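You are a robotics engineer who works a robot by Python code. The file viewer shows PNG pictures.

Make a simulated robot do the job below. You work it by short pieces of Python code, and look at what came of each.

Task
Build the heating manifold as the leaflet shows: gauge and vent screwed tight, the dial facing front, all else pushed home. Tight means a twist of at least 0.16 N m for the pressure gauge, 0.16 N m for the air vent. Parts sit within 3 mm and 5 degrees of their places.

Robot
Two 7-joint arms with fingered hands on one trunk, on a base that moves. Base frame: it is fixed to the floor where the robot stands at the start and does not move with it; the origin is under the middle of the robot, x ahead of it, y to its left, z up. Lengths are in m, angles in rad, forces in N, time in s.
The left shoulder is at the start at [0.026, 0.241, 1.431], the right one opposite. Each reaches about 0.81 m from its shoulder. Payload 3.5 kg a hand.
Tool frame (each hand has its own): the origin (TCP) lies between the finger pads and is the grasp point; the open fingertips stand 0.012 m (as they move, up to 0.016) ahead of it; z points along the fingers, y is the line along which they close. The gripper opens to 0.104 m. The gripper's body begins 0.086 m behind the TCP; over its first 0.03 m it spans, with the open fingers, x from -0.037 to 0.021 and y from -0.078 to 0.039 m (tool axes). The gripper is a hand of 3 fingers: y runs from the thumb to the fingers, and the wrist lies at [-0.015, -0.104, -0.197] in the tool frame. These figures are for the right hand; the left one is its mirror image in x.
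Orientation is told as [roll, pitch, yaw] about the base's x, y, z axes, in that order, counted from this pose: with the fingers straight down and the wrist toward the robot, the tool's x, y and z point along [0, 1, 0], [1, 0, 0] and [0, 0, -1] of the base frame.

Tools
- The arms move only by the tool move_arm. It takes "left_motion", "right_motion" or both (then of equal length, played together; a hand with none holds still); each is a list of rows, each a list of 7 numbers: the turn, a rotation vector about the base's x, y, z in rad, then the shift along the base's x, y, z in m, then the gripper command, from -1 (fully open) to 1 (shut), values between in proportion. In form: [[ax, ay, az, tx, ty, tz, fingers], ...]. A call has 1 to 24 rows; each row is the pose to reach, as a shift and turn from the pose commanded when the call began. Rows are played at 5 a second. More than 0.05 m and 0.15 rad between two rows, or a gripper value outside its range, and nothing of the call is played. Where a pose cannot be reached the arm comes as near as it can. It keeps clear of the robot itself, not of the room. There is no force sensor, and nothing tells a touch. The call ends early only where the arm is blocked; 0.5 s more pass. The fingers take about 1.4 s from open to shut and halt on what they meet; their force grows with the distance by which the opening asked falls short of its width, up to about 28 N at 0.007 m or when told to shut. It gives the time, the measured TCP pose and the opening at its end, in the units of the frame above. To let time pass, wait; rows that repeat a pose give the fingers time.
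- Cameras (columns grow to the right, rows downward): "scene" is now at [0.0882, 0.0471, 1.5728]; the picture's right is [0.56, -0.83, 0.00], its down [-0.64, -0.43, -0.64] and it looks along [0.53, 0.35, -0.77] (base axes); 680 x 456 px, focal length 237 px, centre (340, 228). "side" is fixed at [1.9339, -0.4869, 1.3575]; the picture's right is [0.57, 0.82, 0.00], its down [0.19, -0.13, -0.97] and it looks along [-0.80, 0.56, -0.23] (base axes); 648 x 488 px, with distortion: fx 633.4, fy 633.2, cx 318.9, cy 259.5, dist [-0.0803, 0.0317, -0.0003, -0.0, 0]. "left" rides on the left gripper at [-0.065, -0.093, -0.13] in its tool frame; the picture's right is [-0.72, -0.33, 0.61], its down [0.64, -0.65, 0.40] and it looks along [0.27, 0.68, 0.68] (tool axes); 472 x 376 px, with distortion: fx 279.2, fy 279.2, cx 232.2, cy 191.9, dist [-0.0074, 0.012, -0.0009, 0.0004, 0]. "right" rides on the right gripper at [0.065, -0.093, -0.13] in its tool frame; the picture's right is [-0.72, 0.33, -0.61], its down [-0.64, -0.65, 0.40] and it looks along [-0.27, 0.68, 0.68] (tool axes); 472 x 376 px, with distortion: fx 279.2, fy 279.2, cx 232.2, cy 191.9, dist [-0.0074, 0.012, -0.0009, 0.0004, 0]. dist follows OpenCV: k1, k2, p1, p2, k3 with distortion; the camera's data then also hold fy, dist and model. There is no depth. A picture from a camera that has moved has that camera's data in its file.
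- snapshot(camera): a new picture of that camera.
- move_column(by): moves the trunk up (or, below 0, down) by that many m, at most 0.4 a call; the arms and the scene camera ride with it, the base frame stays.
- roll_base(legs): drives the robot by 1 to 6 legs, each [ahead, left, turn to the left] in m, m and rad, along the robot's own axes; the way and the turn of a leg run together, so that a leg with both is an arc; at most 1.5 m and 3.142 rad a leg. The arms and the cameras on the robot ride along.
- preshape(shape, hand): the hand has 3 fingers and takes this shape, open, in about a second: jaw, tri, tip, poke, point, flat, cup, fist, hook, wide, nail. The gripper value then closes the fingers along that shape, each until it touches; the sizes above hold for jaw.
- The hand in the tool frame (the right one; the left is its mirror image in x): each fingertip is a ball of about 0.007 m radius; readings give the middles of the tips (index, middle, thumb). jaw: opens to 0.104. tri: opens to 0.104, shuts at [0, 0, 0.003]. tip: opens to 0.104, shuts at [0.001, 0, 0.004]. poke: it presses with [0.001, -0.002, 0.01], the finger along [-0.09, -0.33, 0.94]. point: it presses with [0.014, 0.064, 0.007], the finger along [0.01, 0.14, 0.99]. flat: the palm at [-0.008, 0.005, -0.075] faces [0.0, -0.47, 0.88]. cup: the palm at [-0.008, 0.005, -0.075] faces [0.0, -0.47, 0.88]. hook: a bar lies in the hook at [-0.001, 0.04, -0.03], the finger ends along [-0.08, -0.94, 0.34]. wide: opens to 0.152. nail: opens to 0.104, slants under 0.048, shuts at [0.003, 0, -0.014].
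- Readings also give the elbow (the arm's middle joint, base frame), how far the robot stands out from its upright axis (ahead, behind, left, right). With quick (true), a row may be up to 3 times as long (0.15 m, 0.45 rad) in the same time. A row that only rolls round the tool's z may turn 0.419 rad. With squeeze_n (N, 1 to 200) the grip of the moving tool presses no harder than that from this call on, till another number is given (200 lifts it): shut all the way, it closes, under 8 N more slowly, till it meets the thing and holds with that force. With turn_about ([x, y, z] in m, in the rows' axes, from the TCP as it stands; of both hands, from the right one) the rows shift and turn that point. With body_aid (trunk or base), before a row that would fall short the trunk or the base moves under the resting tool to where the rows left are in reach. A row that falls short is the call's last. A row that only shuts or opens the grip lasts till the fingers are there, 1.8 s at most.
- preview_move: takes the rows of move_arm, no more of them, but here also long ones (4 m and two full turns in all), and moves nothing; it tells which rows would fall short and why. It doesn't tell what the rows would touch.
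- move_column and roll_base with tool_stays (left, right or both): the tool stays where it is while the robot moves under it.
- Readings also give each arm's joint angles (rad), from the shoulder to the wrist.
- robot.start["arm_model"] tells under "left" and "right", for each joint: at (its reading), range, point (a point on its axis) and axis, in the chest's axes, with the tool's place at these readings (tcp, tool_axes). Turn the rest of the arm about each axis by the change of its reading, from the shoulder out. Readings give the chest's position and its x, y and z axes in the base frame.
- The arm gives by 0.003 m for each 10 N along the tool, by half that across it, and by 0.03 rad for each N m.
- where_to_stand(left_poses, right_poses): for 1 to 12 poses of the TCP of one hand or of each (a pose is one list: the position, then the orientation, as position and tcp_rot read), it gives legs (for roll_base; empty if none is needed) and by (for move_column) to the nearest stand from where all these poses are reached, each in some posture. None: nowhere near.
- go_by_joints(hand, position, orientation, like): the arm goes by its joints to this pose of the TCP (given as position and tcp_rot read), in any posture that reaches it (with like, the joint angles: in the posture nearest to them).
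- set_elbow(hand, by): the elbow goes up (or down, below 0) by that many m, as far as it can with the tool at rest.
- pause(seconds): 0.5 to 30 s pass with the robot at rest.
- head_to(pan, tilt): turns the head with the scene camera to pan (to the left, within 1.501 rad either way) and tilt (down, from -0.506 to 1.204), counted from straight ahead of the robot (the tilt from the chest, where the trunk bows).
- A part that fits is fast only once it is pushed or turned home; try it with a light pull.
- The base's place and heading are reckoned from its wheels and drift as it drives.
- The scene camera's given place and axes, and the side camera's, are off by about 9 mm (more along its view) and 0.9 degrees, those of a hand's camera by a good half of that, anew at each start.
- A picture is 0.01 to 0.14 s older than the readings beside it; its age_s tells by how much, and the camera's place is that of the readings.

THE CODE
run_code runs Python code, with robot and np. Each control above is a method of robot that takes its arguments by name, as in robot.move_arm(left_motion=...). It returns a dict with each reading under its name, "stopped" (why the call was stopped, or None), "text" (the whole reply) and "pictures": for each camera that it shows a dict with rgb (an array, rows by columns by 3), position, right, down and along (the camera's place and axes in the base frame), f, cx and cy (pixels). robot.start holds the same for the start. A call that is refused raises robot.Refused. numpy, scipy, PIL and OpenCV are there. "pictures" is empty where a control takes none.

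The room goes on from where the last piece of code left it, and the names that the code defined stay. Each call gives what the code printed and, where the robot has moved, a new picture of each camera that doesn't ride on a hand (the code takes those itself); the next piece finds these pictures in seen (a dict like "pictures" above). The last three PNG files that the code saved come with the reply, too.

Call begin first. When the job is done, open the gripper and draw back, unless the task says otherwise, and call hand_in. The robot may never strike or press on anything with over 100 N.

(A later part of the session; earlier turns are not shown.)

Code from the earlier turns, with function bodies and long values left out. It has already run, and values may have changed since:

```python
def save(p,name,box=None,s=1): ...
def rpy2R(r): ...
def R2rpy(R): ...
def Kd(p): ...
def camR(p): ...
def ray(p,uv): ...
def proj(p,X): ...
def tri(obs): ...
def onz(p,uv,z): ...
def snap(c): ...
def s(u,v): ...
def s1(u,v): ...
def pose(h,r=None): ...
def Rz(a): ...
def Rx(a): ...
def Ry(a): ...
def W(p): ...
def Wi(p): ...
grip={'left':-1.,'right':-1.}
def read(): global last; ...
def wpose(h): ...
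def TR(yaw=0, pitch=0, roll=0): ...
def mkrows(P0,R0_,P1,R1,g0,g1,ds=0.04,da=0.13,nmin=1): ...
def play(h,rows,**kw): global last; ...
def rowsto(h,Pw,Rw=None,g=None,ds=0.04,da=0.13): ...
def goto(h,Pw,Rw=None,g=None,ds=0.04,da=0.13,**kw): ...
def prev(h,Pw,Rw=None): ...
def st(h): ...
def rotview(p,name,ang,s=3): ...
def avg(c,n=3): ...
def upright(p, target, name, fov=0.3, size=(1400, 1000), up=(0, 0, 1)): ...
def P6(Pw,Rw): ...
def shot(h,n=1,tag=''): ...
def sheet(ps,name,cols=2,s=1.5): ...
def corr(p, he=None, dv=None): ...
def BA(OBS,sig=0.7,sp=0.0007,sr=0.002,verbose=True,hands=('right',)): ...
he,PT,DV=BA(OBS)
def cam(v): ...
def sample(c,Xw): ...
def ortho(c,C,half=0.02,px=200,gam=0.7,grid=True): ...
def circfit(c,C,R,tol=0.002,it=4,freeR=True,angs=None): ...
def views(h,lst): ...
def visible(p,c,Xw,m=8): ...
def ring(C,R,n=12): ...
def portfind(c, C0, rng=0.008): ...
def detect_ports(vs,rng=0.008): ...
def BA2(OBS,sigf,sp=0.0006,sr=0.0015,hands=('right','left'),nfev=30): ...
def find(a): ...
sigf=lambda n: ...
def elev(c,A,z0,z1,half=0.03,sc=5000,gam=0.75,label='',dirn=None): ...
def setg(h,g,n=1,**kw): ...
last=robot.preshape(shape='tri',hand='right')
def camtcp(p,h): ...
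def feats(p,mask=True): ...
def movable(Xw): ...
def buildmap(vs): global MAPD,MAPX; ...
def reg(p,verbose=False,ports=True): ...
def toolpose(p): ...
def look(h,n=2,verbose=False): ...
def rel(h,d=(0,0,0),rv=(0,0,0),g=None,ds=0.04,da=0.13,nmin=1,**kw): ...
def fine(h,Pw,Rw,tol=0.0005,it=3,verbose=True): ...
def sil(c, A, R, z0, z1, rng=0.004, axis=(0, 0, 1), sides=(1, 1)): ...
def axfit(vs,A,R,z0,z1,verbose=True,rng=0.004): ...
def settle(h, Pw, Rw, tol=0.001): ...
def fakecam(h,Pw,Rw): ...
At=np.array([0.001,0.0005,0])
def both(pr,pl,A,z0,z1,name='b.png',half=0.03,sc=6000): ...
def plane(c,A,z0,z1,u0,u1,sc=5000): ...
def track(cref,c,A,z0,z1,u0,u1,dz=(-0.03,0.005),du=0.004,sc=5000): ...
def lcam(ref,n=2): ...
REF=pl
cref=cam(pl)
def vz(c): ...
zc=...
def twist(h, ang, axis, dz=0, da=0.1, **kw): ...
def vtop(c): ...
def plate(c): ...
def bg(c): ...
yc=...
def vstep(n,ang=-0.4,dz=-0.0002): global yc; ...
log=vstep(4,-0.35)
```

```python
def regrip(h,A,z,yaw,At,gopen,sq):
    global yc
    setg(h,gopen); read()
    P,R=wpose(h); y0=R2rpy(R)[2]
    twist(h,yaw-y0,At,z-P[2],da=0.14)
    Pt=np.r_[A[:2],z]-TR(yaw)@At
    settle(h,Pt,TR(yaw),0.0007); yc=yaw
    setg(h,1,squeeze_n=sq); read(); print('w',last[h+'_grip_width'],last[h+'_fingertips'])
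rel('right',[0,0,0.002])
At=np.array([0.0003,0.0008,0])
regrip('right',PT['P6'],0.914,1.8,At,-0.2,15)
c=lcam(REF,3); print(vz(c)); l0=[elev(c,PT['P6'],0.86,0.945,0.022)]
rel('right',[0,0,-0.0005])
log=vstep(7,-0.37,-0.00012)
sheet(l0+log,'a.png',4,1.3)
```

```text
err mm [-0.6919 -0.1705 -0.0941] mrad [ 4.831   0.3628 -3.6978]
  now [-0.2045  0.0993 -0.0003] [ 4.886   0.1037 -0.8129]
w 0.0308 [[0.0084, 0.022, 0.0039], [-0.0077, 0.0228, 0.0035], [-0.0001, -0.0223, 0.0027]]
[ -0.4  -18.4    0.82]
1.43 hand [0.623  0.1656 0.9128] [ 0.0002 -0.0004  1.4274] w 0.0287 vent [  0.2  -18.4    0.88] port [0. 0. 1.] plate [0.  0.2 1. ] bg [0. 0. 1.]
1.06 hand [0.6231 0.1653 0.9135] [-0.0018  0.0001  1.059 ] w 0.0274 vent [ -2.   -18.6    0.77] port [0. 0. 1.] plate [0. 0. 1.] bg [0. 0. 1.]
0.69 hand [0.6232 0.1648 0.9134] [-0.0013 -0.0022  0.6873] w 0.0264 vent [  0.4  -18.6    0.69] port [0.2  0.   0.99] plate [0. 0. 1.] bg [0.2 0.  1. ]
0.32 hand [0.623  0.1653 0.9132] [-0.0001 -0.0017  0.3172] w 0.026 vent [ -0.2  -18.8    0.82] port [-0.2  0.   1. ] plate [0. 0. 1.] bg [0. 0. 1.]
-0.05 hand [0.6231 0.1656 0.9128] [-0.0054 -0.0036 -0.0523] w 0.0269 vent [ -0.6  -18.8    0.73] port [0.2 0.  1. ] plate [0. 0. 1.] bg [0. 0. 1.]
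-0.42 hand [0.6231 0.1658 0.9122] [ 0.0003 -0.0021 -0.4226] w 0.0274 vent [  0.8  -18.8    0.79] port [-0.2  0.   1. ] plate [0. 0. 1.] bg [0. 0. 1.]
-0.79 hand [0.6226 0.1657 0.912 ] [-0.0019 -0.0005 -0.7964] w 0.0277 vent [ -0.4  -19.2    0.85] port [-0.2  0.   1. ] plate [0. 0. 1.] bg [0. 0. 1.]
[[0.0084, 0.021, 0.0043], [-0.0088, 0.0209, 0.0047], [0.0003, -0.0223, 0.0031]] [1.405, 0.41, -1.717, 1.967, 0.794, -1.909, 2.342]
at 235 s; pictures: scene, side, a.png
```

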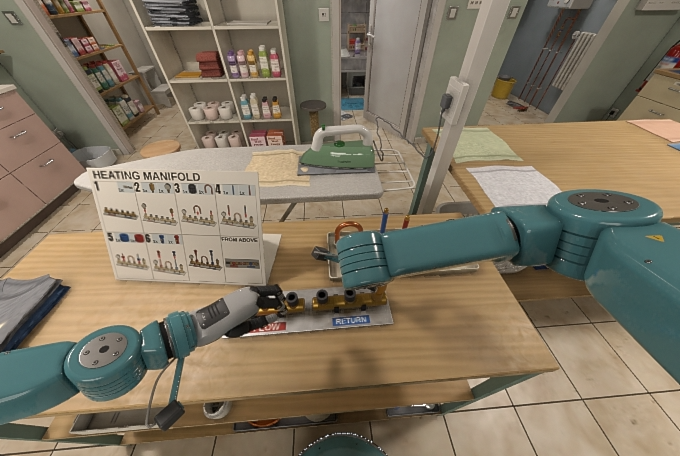

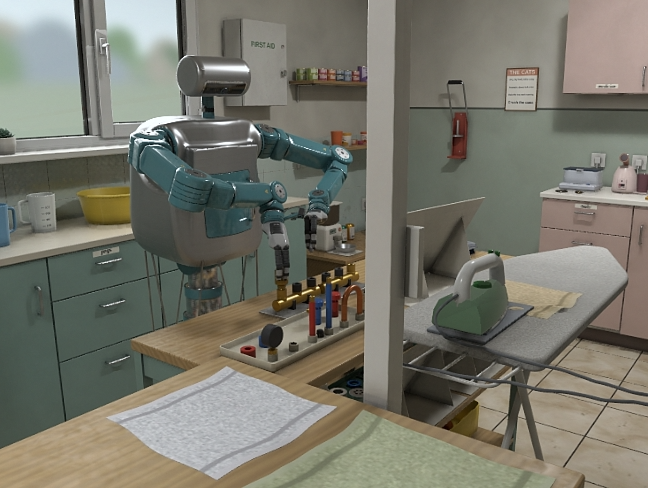

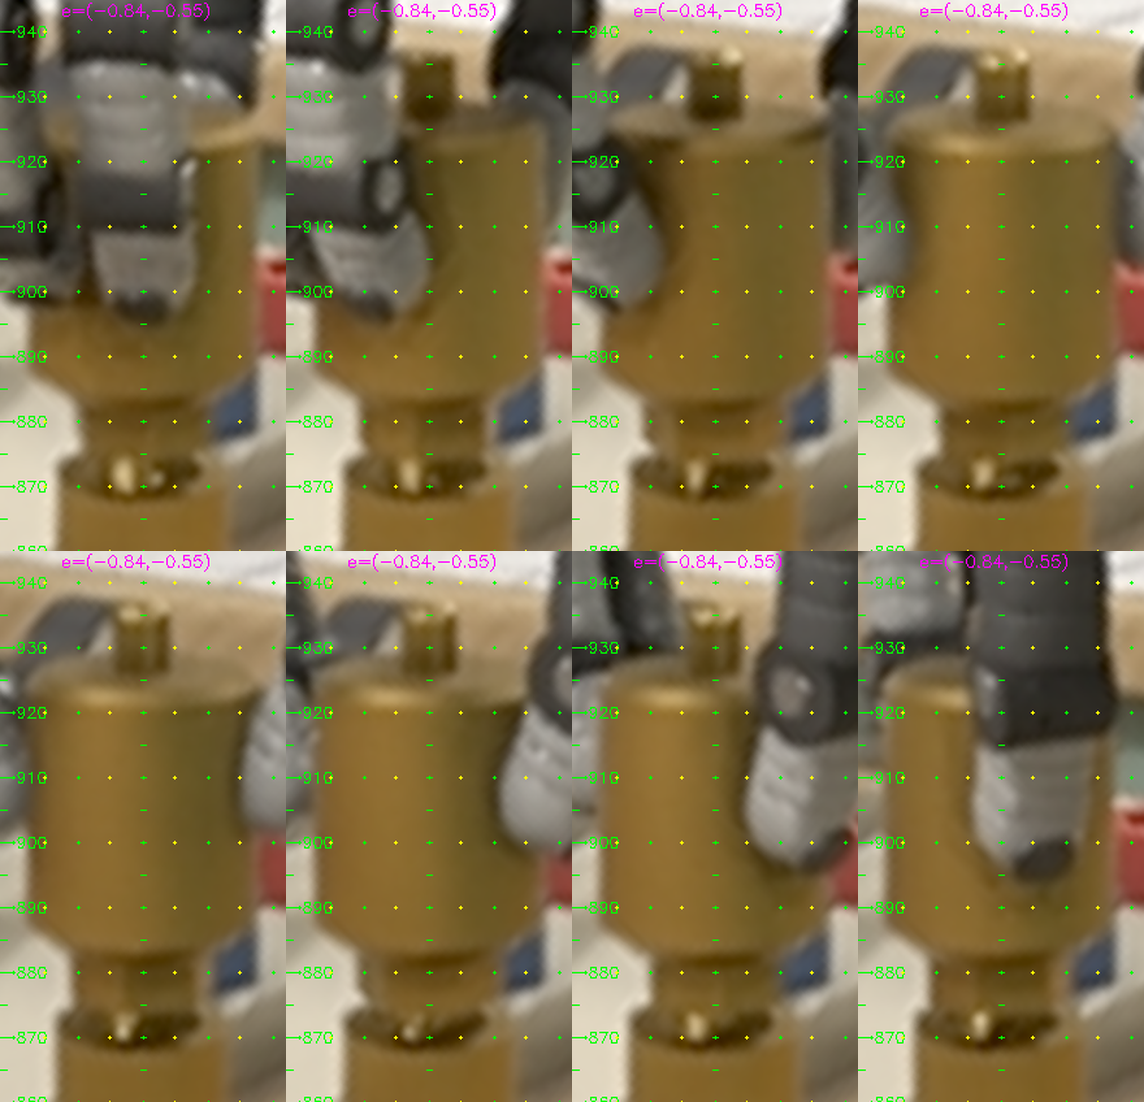

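```python
regrip('right',PT['P6'],0.9135,1.8,At,-0.2,15)
c=lcam(REF,3); print(vz(c)); l0=[elev(c,PT['P6'],0.86,0.945,0.022)]
log=vstep(7,-0.37,-0.00012)
sheet([x[250:] for x in l0+log],'a.png',4,1.6)
```

```text
err mm [ 0.6488 -0.9665 -0.6486] mrad [-2.7575  0.3114 -1.5581]
  now [-0.4609 -0.0206  0.3419] [-1.9808 -1.6718 -0.2716]
w 0.0263 [[0.009, 0.0214, 0.0048], [-0.0079, 0.0201, 0.0034], [0.0002, -0.023, 0.0031]]
[ -0.8  -19.2    0.86]
1.43 hand [0.6231 0.1659 0.9133] [ 0.003  -0.0025  1.4314] w 0.0265 vent [ -0.6  -19.     0.74] port [0.2 0.2 1. ] plate [0.2 0.2 1. ] bg [0.2 0.  1. ]
1.06 hand [0.6234 0.1656 0.9132] [ 0.0009 -0.003   1.0638] w 0.0265 vent [  0.8  -19.2    0.78] port [0.2  0.   0.99] plate [0.2 0.2 1. ] bg [0.2 0.  1. ]
0.69 hand [0.6234 0.1657 0.9131] [ 0.0039 -0.0007  0.6935] w 0.0264 vent [ -0.2  -19.4    0.77] port [0.2 0.  1. ] plate [0.2 0.2 1. ] bg [0.2  0.   0.99]
0.32 hand [0.6233 0.1658 0.9133] [-0.0021 -0.0003  0.3237] w 0.0265 vent [  1.4 -19.2   0.7] port [0.2  0.2  0.99] plate [0.2  0.2  0.99] bg [0.2 0.2 1. ]
-0.05 hand [0.6236 0.1652 0.9129] [ 0.0003  0.0021 -0.0459] w 0.0262 vent [  0.8 -19.6   0.8] port [0.2 0.  1. ] plate [0. 0. 1.] bg [0. 0. 1.]
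-0.42 hand [0.6236 0.1652 0.9124] [-0.0047 -0.0001 -0.4165] w 0.026 vent [ -1.   -19.6    0.78] port [0. 0. 1.] plate [0. 0. 1.] bg [0. 0. 1.]
-0.79 hand [0.6236 0.1647 0.9123] [-0.0011  0.002  -0.7916] w 0.0258 vent [  0.4  -19.6    0.75] port [0.2  0.2  0.99] plate [0.   0.   0.99] bg [0.2 0.2 1. ]
[[0.0095, 0.0199, 0.0036], [-0.0079, 0.0202, 0.0043], [0.0, -0.0232, 0.003]] [1.405, 0.417, -1.712, 1.97, 0.792, -1.906, 2.334]
at 257 s; pictures: scene, side, a.png
```

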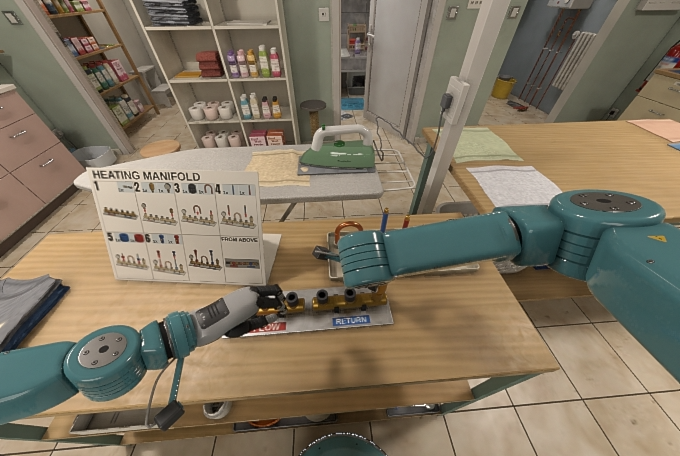

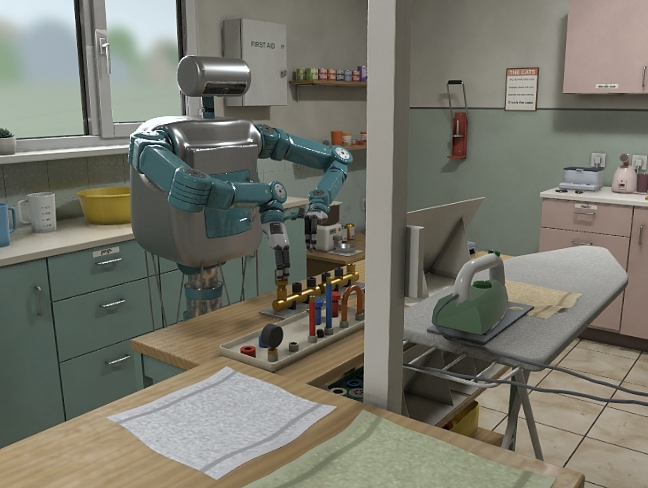

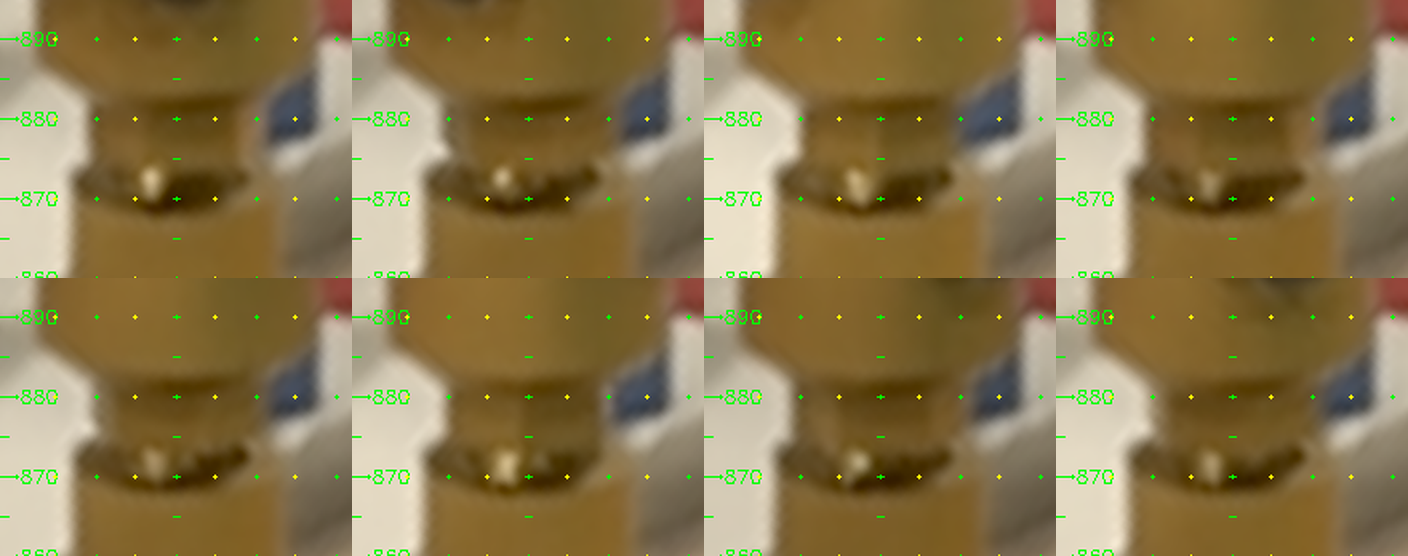

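```python
regrip('right',PT['P6'],0.913,1.8,At,-0.2,15)
c=lcam(REF,3); print(vz(c)); l0=[elev(c,PT['P6'],0.86,0.945,0.022)]
log=vstep(7,-0.37,-0.00012)
sheet([x[250:] for x in l0+log],'a.png',4,1.6)
```

```text
err mm [-0.2115  1.5642  0.6056] mrad [1.3987 2.8212 0.7239]
  now [-0.0174 -0.1101 -0.5616] [2.1705 1.9056 0.1499]
w 0.0269 [[0.009, 0.0212, 0.0051], [-0.0096, 0.021, 0.0034], [-0.0006, -0.0239, 0.003]]
[  0.2  -19.8    0.79]
1.43 hand [0.6227 0.1661 0.9138] [ 0.0022 -0.0023  1.4294] w 0.0266 vent [  0.6  -19.8    0.87] port [-0.2  0.   1. ] plate [0.   0.2  0.99] bg [0. 0. 1.]
1.06 hand [0.6231 0.1661 0.9133] [ 0.0003 -0.0028  1.0619] w 0.0269 vent [ -0.8  -20.     0.74] port [0.2 0.  1. ] plate [0.2  0.   0.99] bg [0.2 0.  1. ]
0.69 hand [0.6234 0.1655 0.9133] [ 0.0021 -0.0065  0.6938] w 0.0271 vent [  1.2  -20.     0.69] port [0.2 0.  1. ] plate [0.2  0.   0.99] bg [0.2 0.  1. ]
0.32 hand [0.6234 0.1659 0.9131] [-0.0018 -0.0031  0.3265] w 0.0271 vent [  0.8  -20.2    0.82] port [0. 0. 1.] plate [0. 0. 1.] bg [0. 0. 1.]
-0.05 hand [0.6233 0.1661 0.9129] [-0.0009 -0.0046 -0.0483] w 0.0271 vent [ -0.4  -20.2    0.74] port [0. 0. 1.] plate [0. 0. 1.] bg [0. 0. 1.]
-0.42 hand [0.6234 0.1656 0.9124] [ 0.0018 -0.0044 -0.416 ] w 0.0271 vent [  1.2  -20.4    0.71] port [-0.4 -0.2  1. ] plate [-0.2  -0.2   0.99] bg [-0.2 -0.2  1. ]
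-0.79 hand [0.6233 0.1655 0.9125] [ 0.0005 -0.0043 -0.7923] w 0.0271 vent [  0.4  -20.6    0.86] port [-0.2 -0.2  1. ] plate [-0.2 -0.2  1. ] bg [0. 0. 1.]
[[0.0091, 0.0196, 0.0045], [-0.0087, 0.0204, 0.003], [0.0004, -0.0232, 0.0031]] [1.389, 0.414, -1.705, 1.969, 0.773, -1.915, 2.332]
at 280 s; pictures: scene, side, a.png
```

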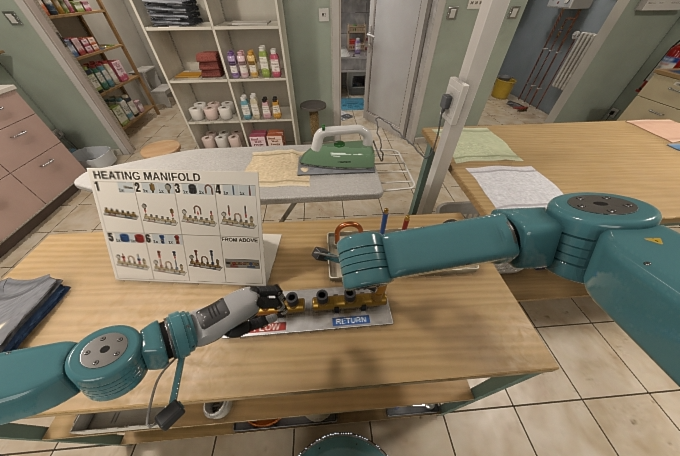

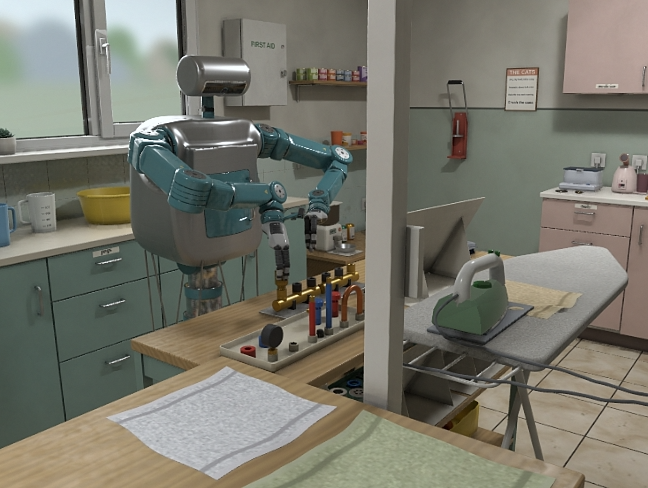

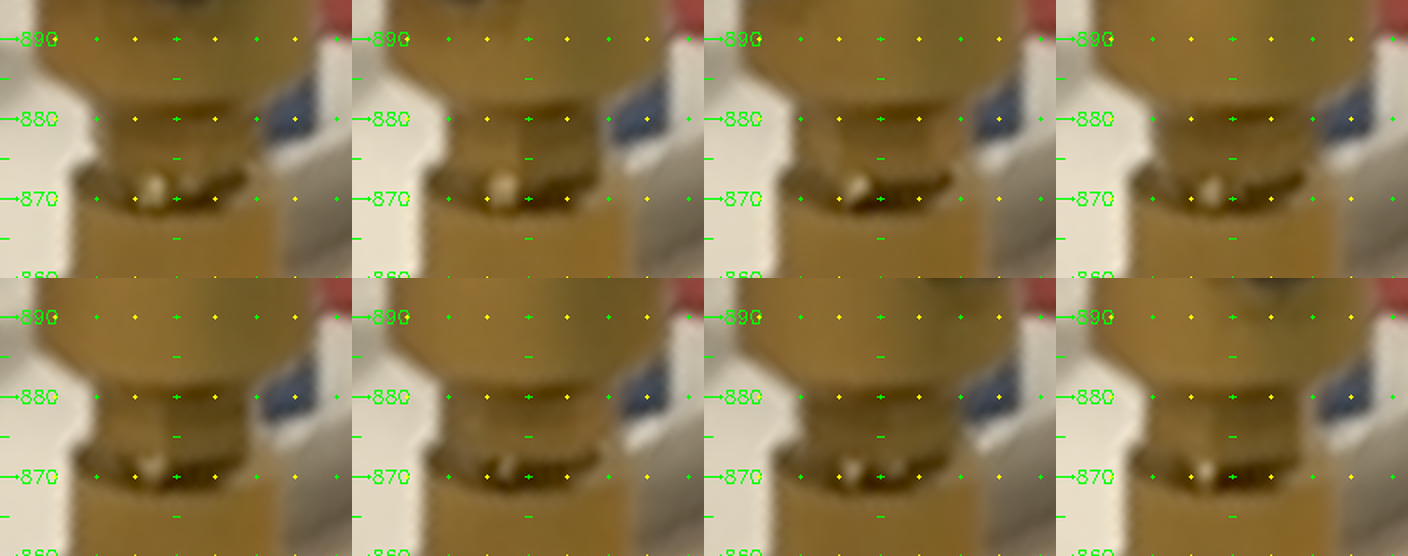

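```python
regrip('right',PT['P6'],0.9125,1.8,At,-0.2,15)
c=lcam(REF,3); print(vz(c)); l0=[elev(c,PT['P6'],0.86,0.945,0.022)]
log=vstep(7,-0.37,-0.00012)
sheet([x[250:] for x in l0+log],'a.png',4,1.6)
```

```text
err mm [-1.0832 -1.0331 -2.277 ] mrad [-4.3337 -1.0922  2.3967]
  now [-0.4421  0.3257  0.6593] [ 2.4608 -2.2218 -5.6013]
w 0.0265 [[0.01, 0.0201, 0.0046], [-0.0083, 0.0204, 0.0036], [-0.0003, -0.0226, 0.0027]]
[  0.   -20.6    0.89]
1.43 hand [0.6238 0.1658 0.9114] [0.0047 0.0024 1.4364] w 0.0266 vent [ -2.2  -20.8    0.79] port [0.2 0.  1. ] plate [0. 0. 1.] bg [0.2 0.  1. ]
1.06 hand [0.6233 0.1655 0.9117] [0.     0.0021 1.0613] w 0.0265 vent [  1.2  -20.6    0.73] port [0.2  0.   0.99] plate [0. 0. 1.] bg [0.2 0.  1. ]
0.69 hand [0.6232 0.1652 0.9117] [0.0013 0.0012 0.6906] w 0.026 vent [  0.4  -20.8    0.78] port [0.4 0.  1. ] plate [0.2  0.   0.99] bg [0.4 0.  1. ]
0.32 hand [0.623  0.1651 0.9113] [-0.0003 -0.0022  0.3234] w 0.0261 vent [  1.6  -20.8    0.68] port [0.2  0.   0.99] plate [0. 0. 1.] bg [0.2 0.  1. ]
-0.05 hand [0.6227 0.1656 0.9112] [ 0.0045  0.0008 -0.0516] w 0.0261 vent [  1.6  -21.     0.75] port [0.2  0.2  0.99] plate [0.2  0.   0.99] bg [0.2 0.  1. ]
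-0.42 hand [0.6227 0.1653 0.911 ] [ 0.0035 -0.0007 -0.4159] w 0.0261 vent [ -0.4  -21.2    0.78] port [0.2 0.  1. ] plate [0. 0. 1.] bg [0. 0. 1.]
-0.79 hand [0.6222 0.1649 0.9114] [ 0.0005  0.0034 -0.7888] w 0.0259 vent [  1.4  -21.2    0.76] port [0.2 0.2 1. ] plate [0.2 0.  1. ] bg [0.2  0.   0.99]
[[0.0105, 0.0206, 0.0044], [-0.0087, 0.0197, 0.0043], [0.0015, -0.0223, 0.0032]] [1.374, 0.424, -1.693, 1.972, 0.763, -1.915, 2.318]
at 302 s; pictures: scene, side, a.png
```

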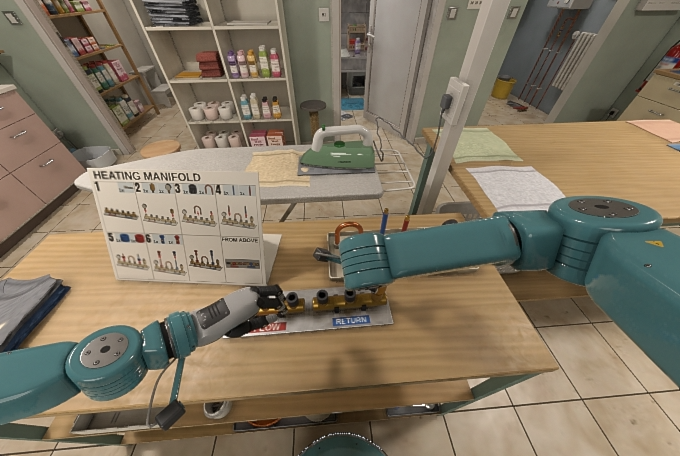

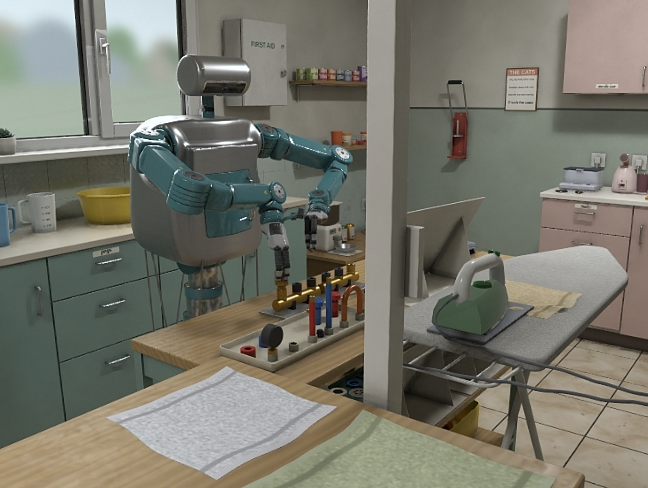

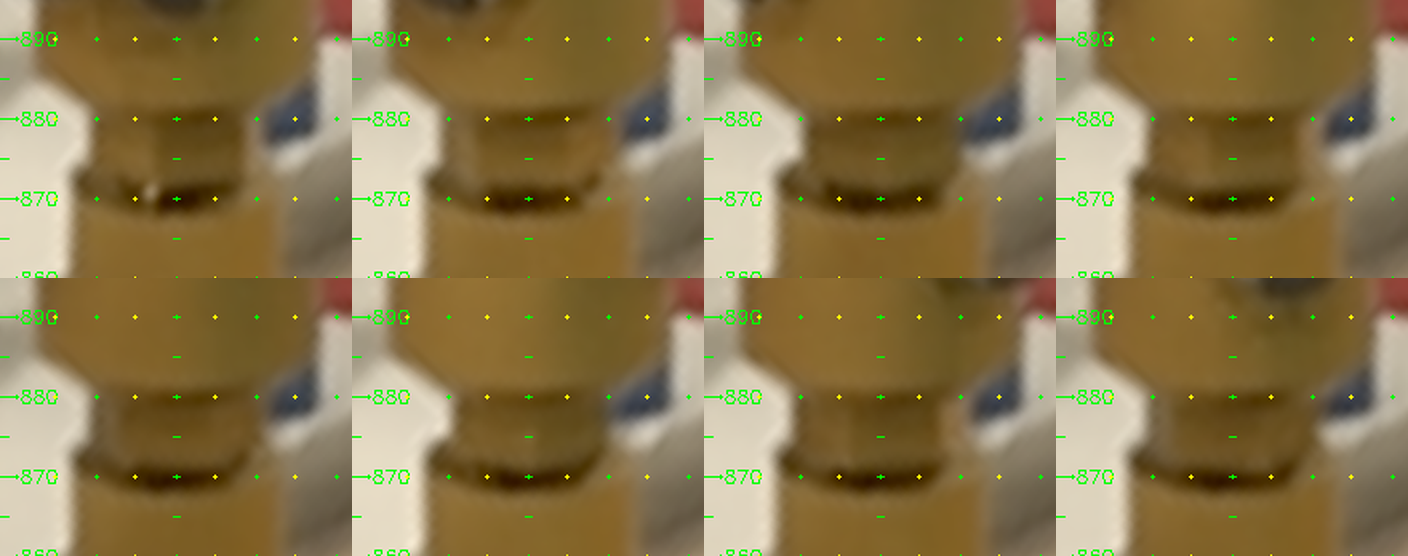

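```python
regrip('right',PT['P6'],0.912,1.8,At,-0.2,15)
c=lcam(REF,3); print(vz(c)); l0=[elev(c,PT['P6'],0.86,0.945,0.022)]
log=vstep(7,-0.37,-0.0001)
sheet([x[250:] for x in l0+log],'a.png',4,1.6)
```

```text
err mm [ 0.8729 -0.0016  0.5712] mrad [ 2.8185 -2.3585  0.9131]
  now [1.2725 0.5346 0.9606] [ 2.9181 -1.6609  1.5642]
w 0.0262 [[0.0088, 0.0197, 0.0052], [-0.0094, 0.0226, 0.004], [-0.0003, -0.0218, 0.0031]]
[ -1.   -21.4    0.79]
1.43 hand [0.6218 0.1655 0.9115] [ 0.0053 -0.0011  1.4295] w 0.0259 vent [  0.8  -21.4    0.84] port [ 0.  -0.2  1. ] plate [0. 0. 1.] bg [ 0.  -0.2  1. ]
1.06 hand [0.6218 0.166  0.9114] [ 0.0057 -0.0015  1.0593] w 0.0258 vent [ -0.4  -21.6    0.78] port [0.2 0.  1. ] plate [0.2 0.2 1. ] bg [0.2 0.  1. ]
0.69 hand [0.6222 0.1664 0.9112] [ 0.0059 -0.0013  0.6942] w 0.0253 vent [  2.   -21.6    0.67] port [0.2 0.  1. ] plate [0.2 0.2 1. ] bg [0.2 0.  1. ]
0.32 hand [0.6227 0.1669 0.9112] [ 0.0045 -0.0016  0.322 ] w 0.0256 vent [  1.   -21.8    0.76] port [0.2  0.   0.99] plate [0.2  0.2  0.99] bg [0.4 0.  1. ]
-0.05 hand [0.6232 0.1667 0.9112] [ 0.0075  0.004  -0.0476] w 0.0253 vent [  1.2  -21.8    0.73] port [0.4  0.2  0.99] plate [0.4  0.4  0.99] bg [0.4 0.2 1. ]
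-0.42 hand [0.6239 0.1672 0.9112] [ 0.0005  0.0018 -0.4193] w 0.0249 vent [  2.   -21.8    0.67] port [0.4  0.2  0.99] plate [0.4  0.2  0.99] bg [0.4 0.  1. ]
-0.79 hand [0.6247 0.1667 0.9103] [ 0.0036  0.0012 -0.7874] w 0.0249 vent [  1.2  -22.     0.83] port [0.4  0.2  0.99] plate [0.4  0.2  0.99] bg [0.4 0.2 1. ]
[[0.0088, 0.0197, 0.0052], [-0.0084, 0.0211, 0.004], [-0.0001, -0.0231, 0.0027]] [1.4, 0.415, -1.716, 1.967, 0.78, -1.897, 2.334]
at 324 s; pictures: scene, side, a.png
```

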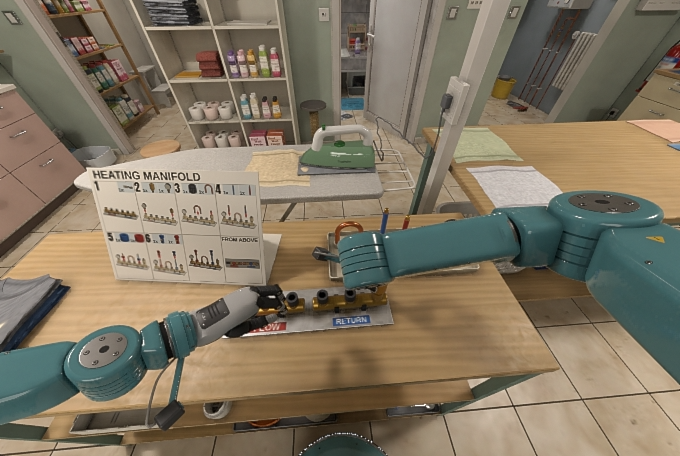

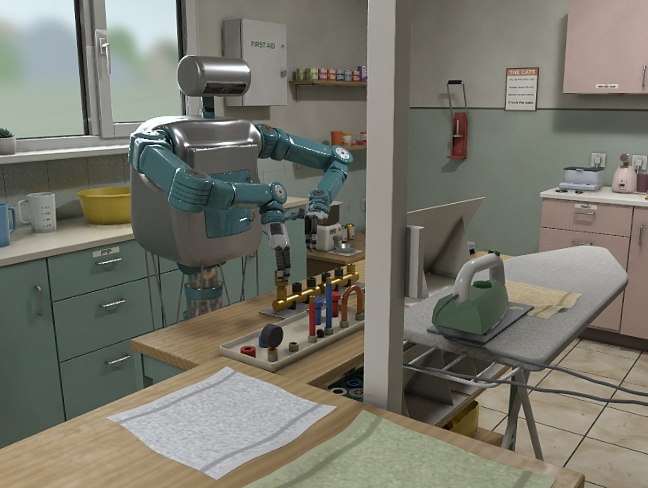

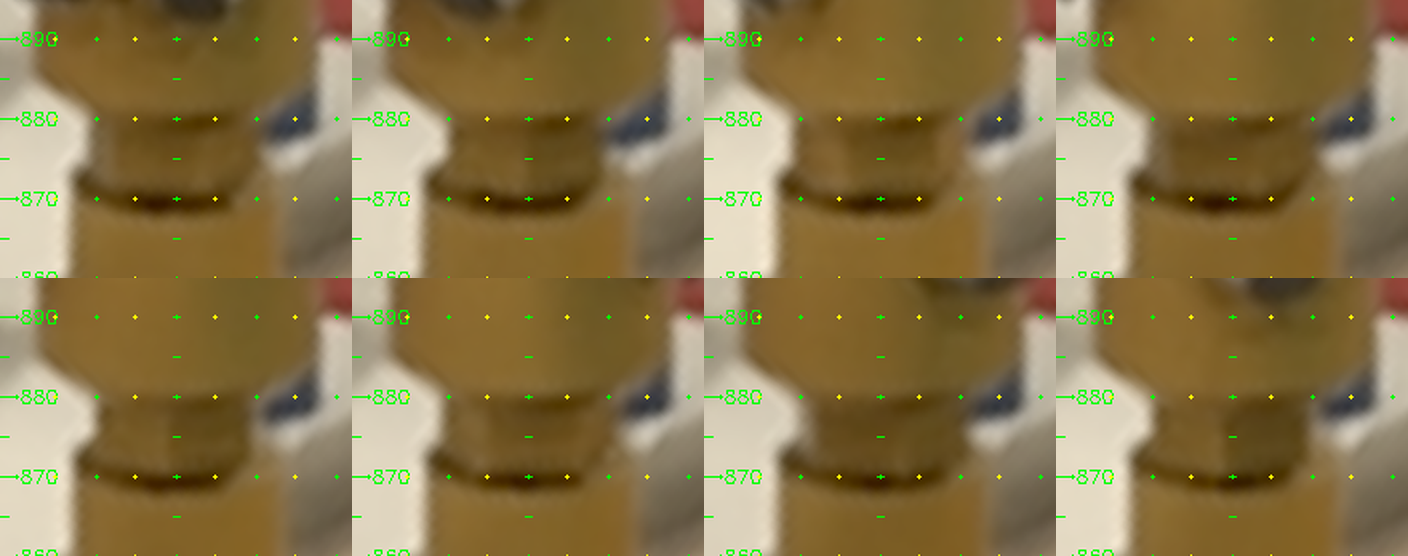

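```python
regrip('right',PT['P6'],0.9115,1.8,At,-0.2,15)
c=lcam(REF,3); print(vz(c)); l0=[elev(c,PT['P6'],0.86,0.945,0.022)]
log=vstep(4,-0.37,-0.0001)
sheet([x[250:] for x in l0+log],'a.png',4,1.6)
```

```text
err mm [-0.578  -0.8518 -1.0707] mrad [0.176  0.1777 3.085 ]
  now [ 0.1074  0.7671 -1.4206] [0.3143 0.625  5.5937]
w 0.0279 [[0.0092, 0.0222, 0.0042], [-0.0087, 0.0213, 0.0039], [0.0006, -0.0216, 0.0034]]
[  0.8  -22.     0.85]
1.43 hand [0.6231 0.1648 0.9125] [ 0.0013 -0.0019  1.4286] w 0.0276 vent [ -0.8  -22.2    0.77] port [0. 0. 1.] plate [0.  0.2 1. ] bg [0. 0. 1.]
1.06 hand [0.6234 0.1644 0.9123] [-0.0013 -0.0043  1.06  ] w 0.0277 vent [  1.6  -22.2    0.61] port [0.2 0.2 1. ] plate [0.  0.2 1. ] bg [0.2 0.  1. ]
0.69 hand [0.6226 0.1647 0.9121] [ 0.0012 -0.0049  0.689 ] w 0.0286 vent [  0.8  -22.6    0.77] port [0.2 0.  1. ] plate [0. 0. 1.] bg [0. 0. 1.]
0.32 hand [0.6228 0.165  0.9118] [ 0.0024 -0.0004  0.3135] w 0.0287 vent [ -1.4  -22.8    0.68] port [0. 0. 1.] plate [0. 0. 1.] bg [ 0.  -0.2  1. ]
[[0.0088, 0.0216, 0.0032], [-0.0093, 0.0205, 0.0042], [0.0013, -0.0224, 0.0029]] [1.473, 0.789, -1.829, 2.171, 0.569, -1.112, 1.361]
at 340 s; pictures: scene, side, a.png
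```

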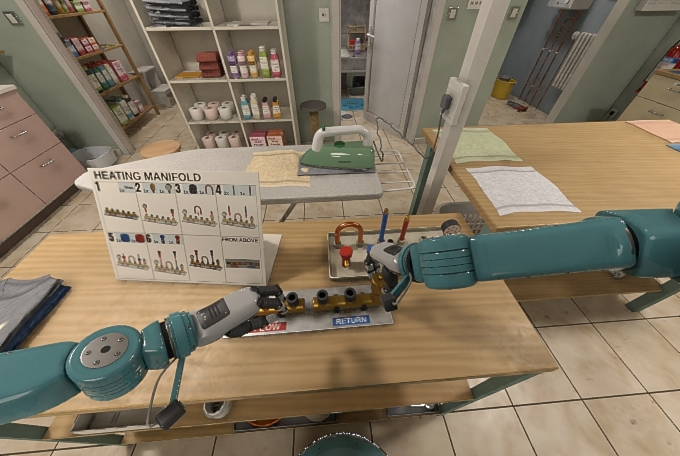

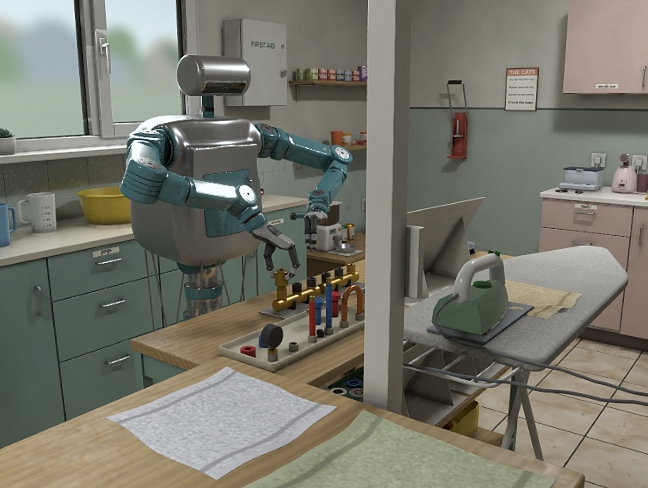

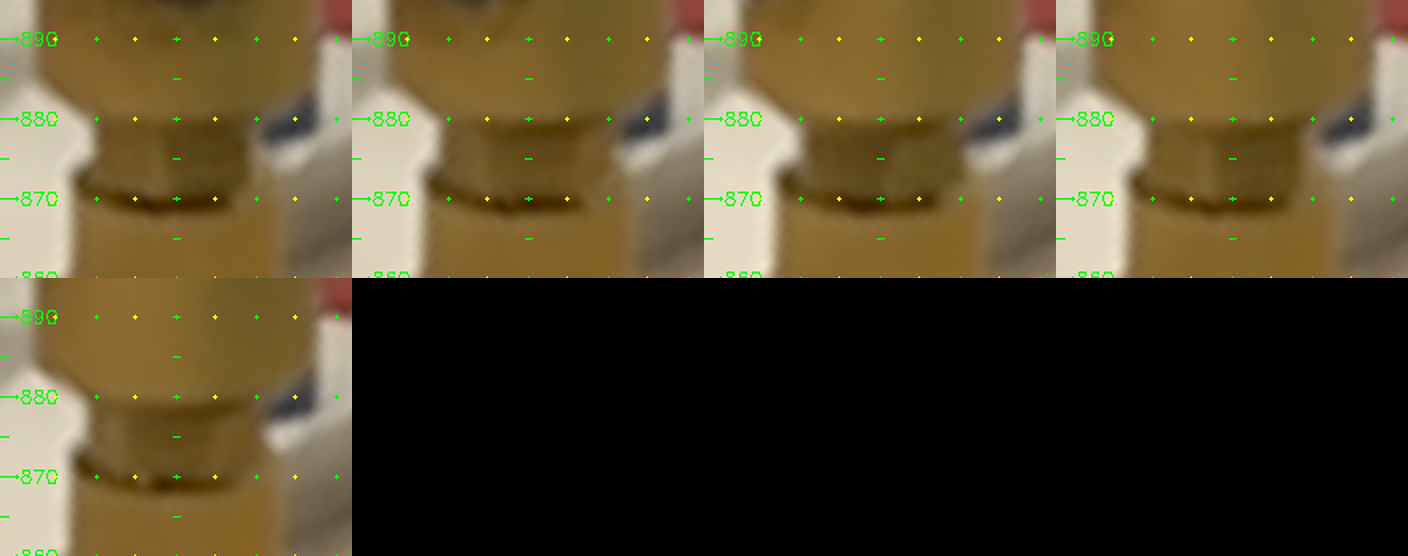

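```python
l0=[log[-1]]
log=vstep(4,-0.275,-0.0001)
sheet([x[250:] for x in l0+log],'a.png',4,1.6)
```

```text
0.05 hand [0.6224 0.1652 0.9119] [ 0.0016 -0.001   0.0406] w 0.0285 vent [  1.8  -22.6    0.63] port [0.2 0.2 1. ] plate [0.2 0.2 1. ] bg [0.2 0.  1. ]
-0.23 hand [0.6224 0.1655 0.9116] [-0.0015  0.0014 -0.2292] w 0.0285 vent [  1.4  -22.8    0.77] port [0.2 0.  1. ] plate [0. 0. 1.] bg [0.2 0.  1. ]
-0.51 hand [0.6226 0.1659 0.9113] [ 0.0011  0.0002 -0.5036] w 0.0285 vent [  0.2  -23.     0.74] port [ 0.  -0.2  1. ] plate [0. 0. 1.] bg [ 0.  -0.2  1. ]
-0.78 hand [0.6226 0.1659 0.9114] [-0.0038  0.0054 -0.786 ] w 0.0288 vent [ -1.8  -22.8    0.69] port [0.2  0.   0.99] plate [0. 0. 1.] bg [0.2 0.  1. ]
[[0.0088, 0.0216, 0.0032], [-0.0093, 0.0205, 0.0042], [0.0002, -0.0221, 0.0027]] [1.384, 0.421, -1.7, 1.969, 0.773, -1.908, 2.318]
at 346 s; pictures: scene, side, a.png
```

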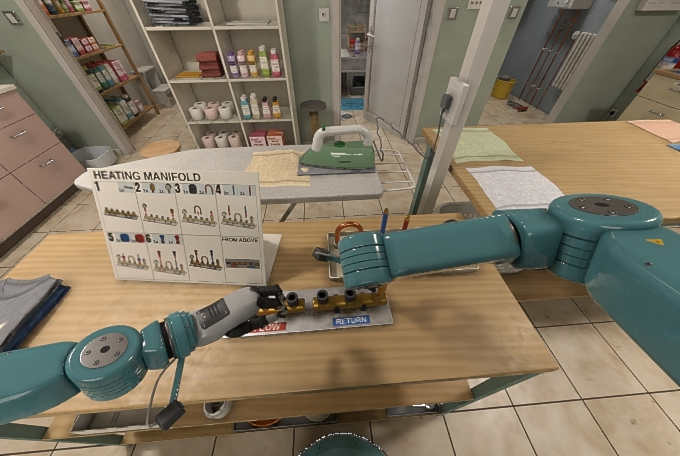

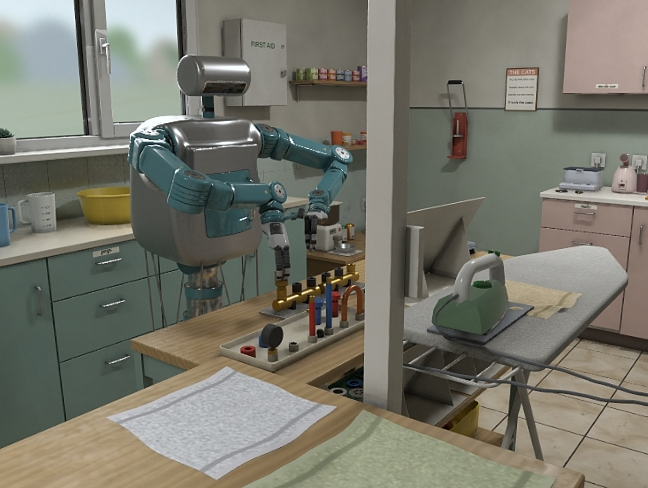

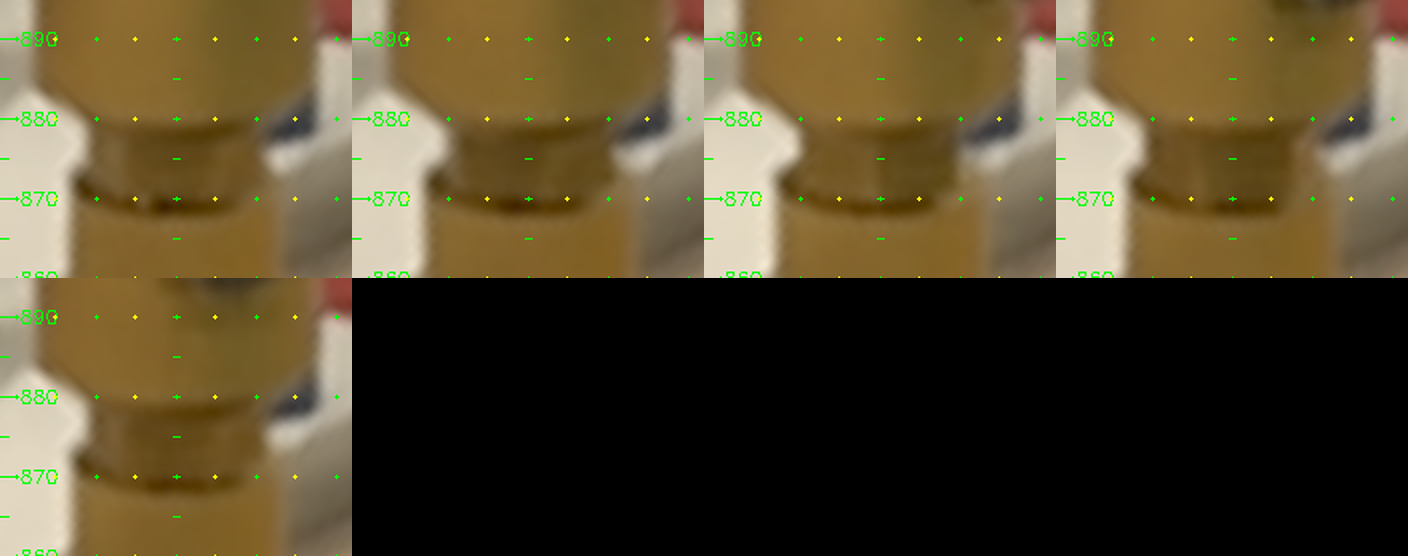

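```python
regrip('right',PT['P6'],0.9115,1.5,At,-0.2,15)
def vfine(n,ang):
    global yc
    log=[];rl=[]
    for k in range(n):
        ok=twist('right',ang,At,0,da=0.05); yc+=ang; read(); c=lcam(REF,3); pr=look('right',1)
        t=np.array(last['right_fingertips'])
        print(round(yc,2),'lag',round(R2rpy(pr['TR'])[2]-yc,4),round(R2rpy(wpose('right')[1])[2]-yc,4),pr['TP'],'tips x',t[:,0],'y',t[:,1],'port',track(cref,c,PT['P6'],0.84,0.868,-0.02,0.02,(-0.003,0.003))[:2],'bg',bg(c)[:2])
        log.append(elev(c,PT['P6'],0.86,0.895,0.02,6000,label=f'{yc:.2f}')); rl.append(pr['rgb'][170:320,150:300])
        if not ok: break
    return log,rl
c=lcam(REF,3); l0=[elev(c,PT['P6'],0.86,0.895,0.02,6000)]
log,rl=vfine(9,-0.15)
sheet(l0+log,'a.png',5,1.2); sheet(rl,'b.png',5,1.9)
```

```text
err mm [0.0039 1.3241 2.0499] mrad [5.2682 1.0937 1.4968]
  now [-0.2224  0.0174  0.4701] [-3.1832  1.0347  3.3533]
w 0.0274 [[0.0089, 0.0206, 0.0036], [-0.008, 0.0211, 0.0038], [0.0008, -0.022, 0.0032]]
1.35 lag 0.0032 0.006 [0.6237 0.1653 0.9119] tips x [ 0.0097 -0.008   0.0008] y [ 0.021   0.0211 -0.022 ] port [0.2 0.2] bg [0.2 0. ]
1.2 lag 0.002 0.005 [0.6237 0.1651 0.9122] tips x [ 0.0087 -0.0098  0.0006] y [ 0.0212  0.021  -0.0218] port [0.2 0. ] bg [0.2 0. ]
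1.05 lag 0.0052 0.005 [0.6237 0.1654 0.9114] tips x [ 0.0087 -0.0098 -0.0007] y [ 0.0212  0.021  -0.0214] port [0.2 0.2] bg [0.2 0.2]
0.9 lag 0.0083 0.008 [0.6233 0.1656 0.9113] tips x [ 0.0087 -0.0098 -0.0016] y [ 0.0212  0.021  -0.0214] port [0.2 0.2] bg [0.2 0.2]
0.75 lag 0.0106 0.012 [0.6232 0.165  0.9115] tips x [ 0.0097 -0.0098 -0.0006] y [ 0.0209  0.021  -0.0222] port [0.2 0.2] bg [0.2 0.2]
0.6 lag 0.0073 0.008 [0.623  0.1658 0.9119] tips x [ 0.0091 -0.0098  0.0016] y [ 0.0214  0.021  -0.0218] port [0.2 0.2] bg [0.2 0. ]
0.45 lag 0.0119 0.011 [0.6228 0.1658 0.9121] tips x [ 0.0091 -0.0082  0.0003] y [ 0.0214  0.022  -0.0225] port [0.4 0.2] bg [0.4 0. ]
0.3 lag 0.0127 0.014 [0.6226 0.1664 0.9124] tips x [ 0.0091 -0.0088 -0.0016] y [ 0.0195  0.0204 -0.0225] port [0.2 0.2] bg [0.2 0. ]
0.15 lag 0.0063 0.006 [0.6237 0.1639 0.9123] tips x [ 0.0088 -0.0092 -0.0013] y [ 0.021   0.0191 -0.0236] port [0. 0.] bg [0.  0.2]
at 369 s; pictures: scene, side, a.png, b.png
```

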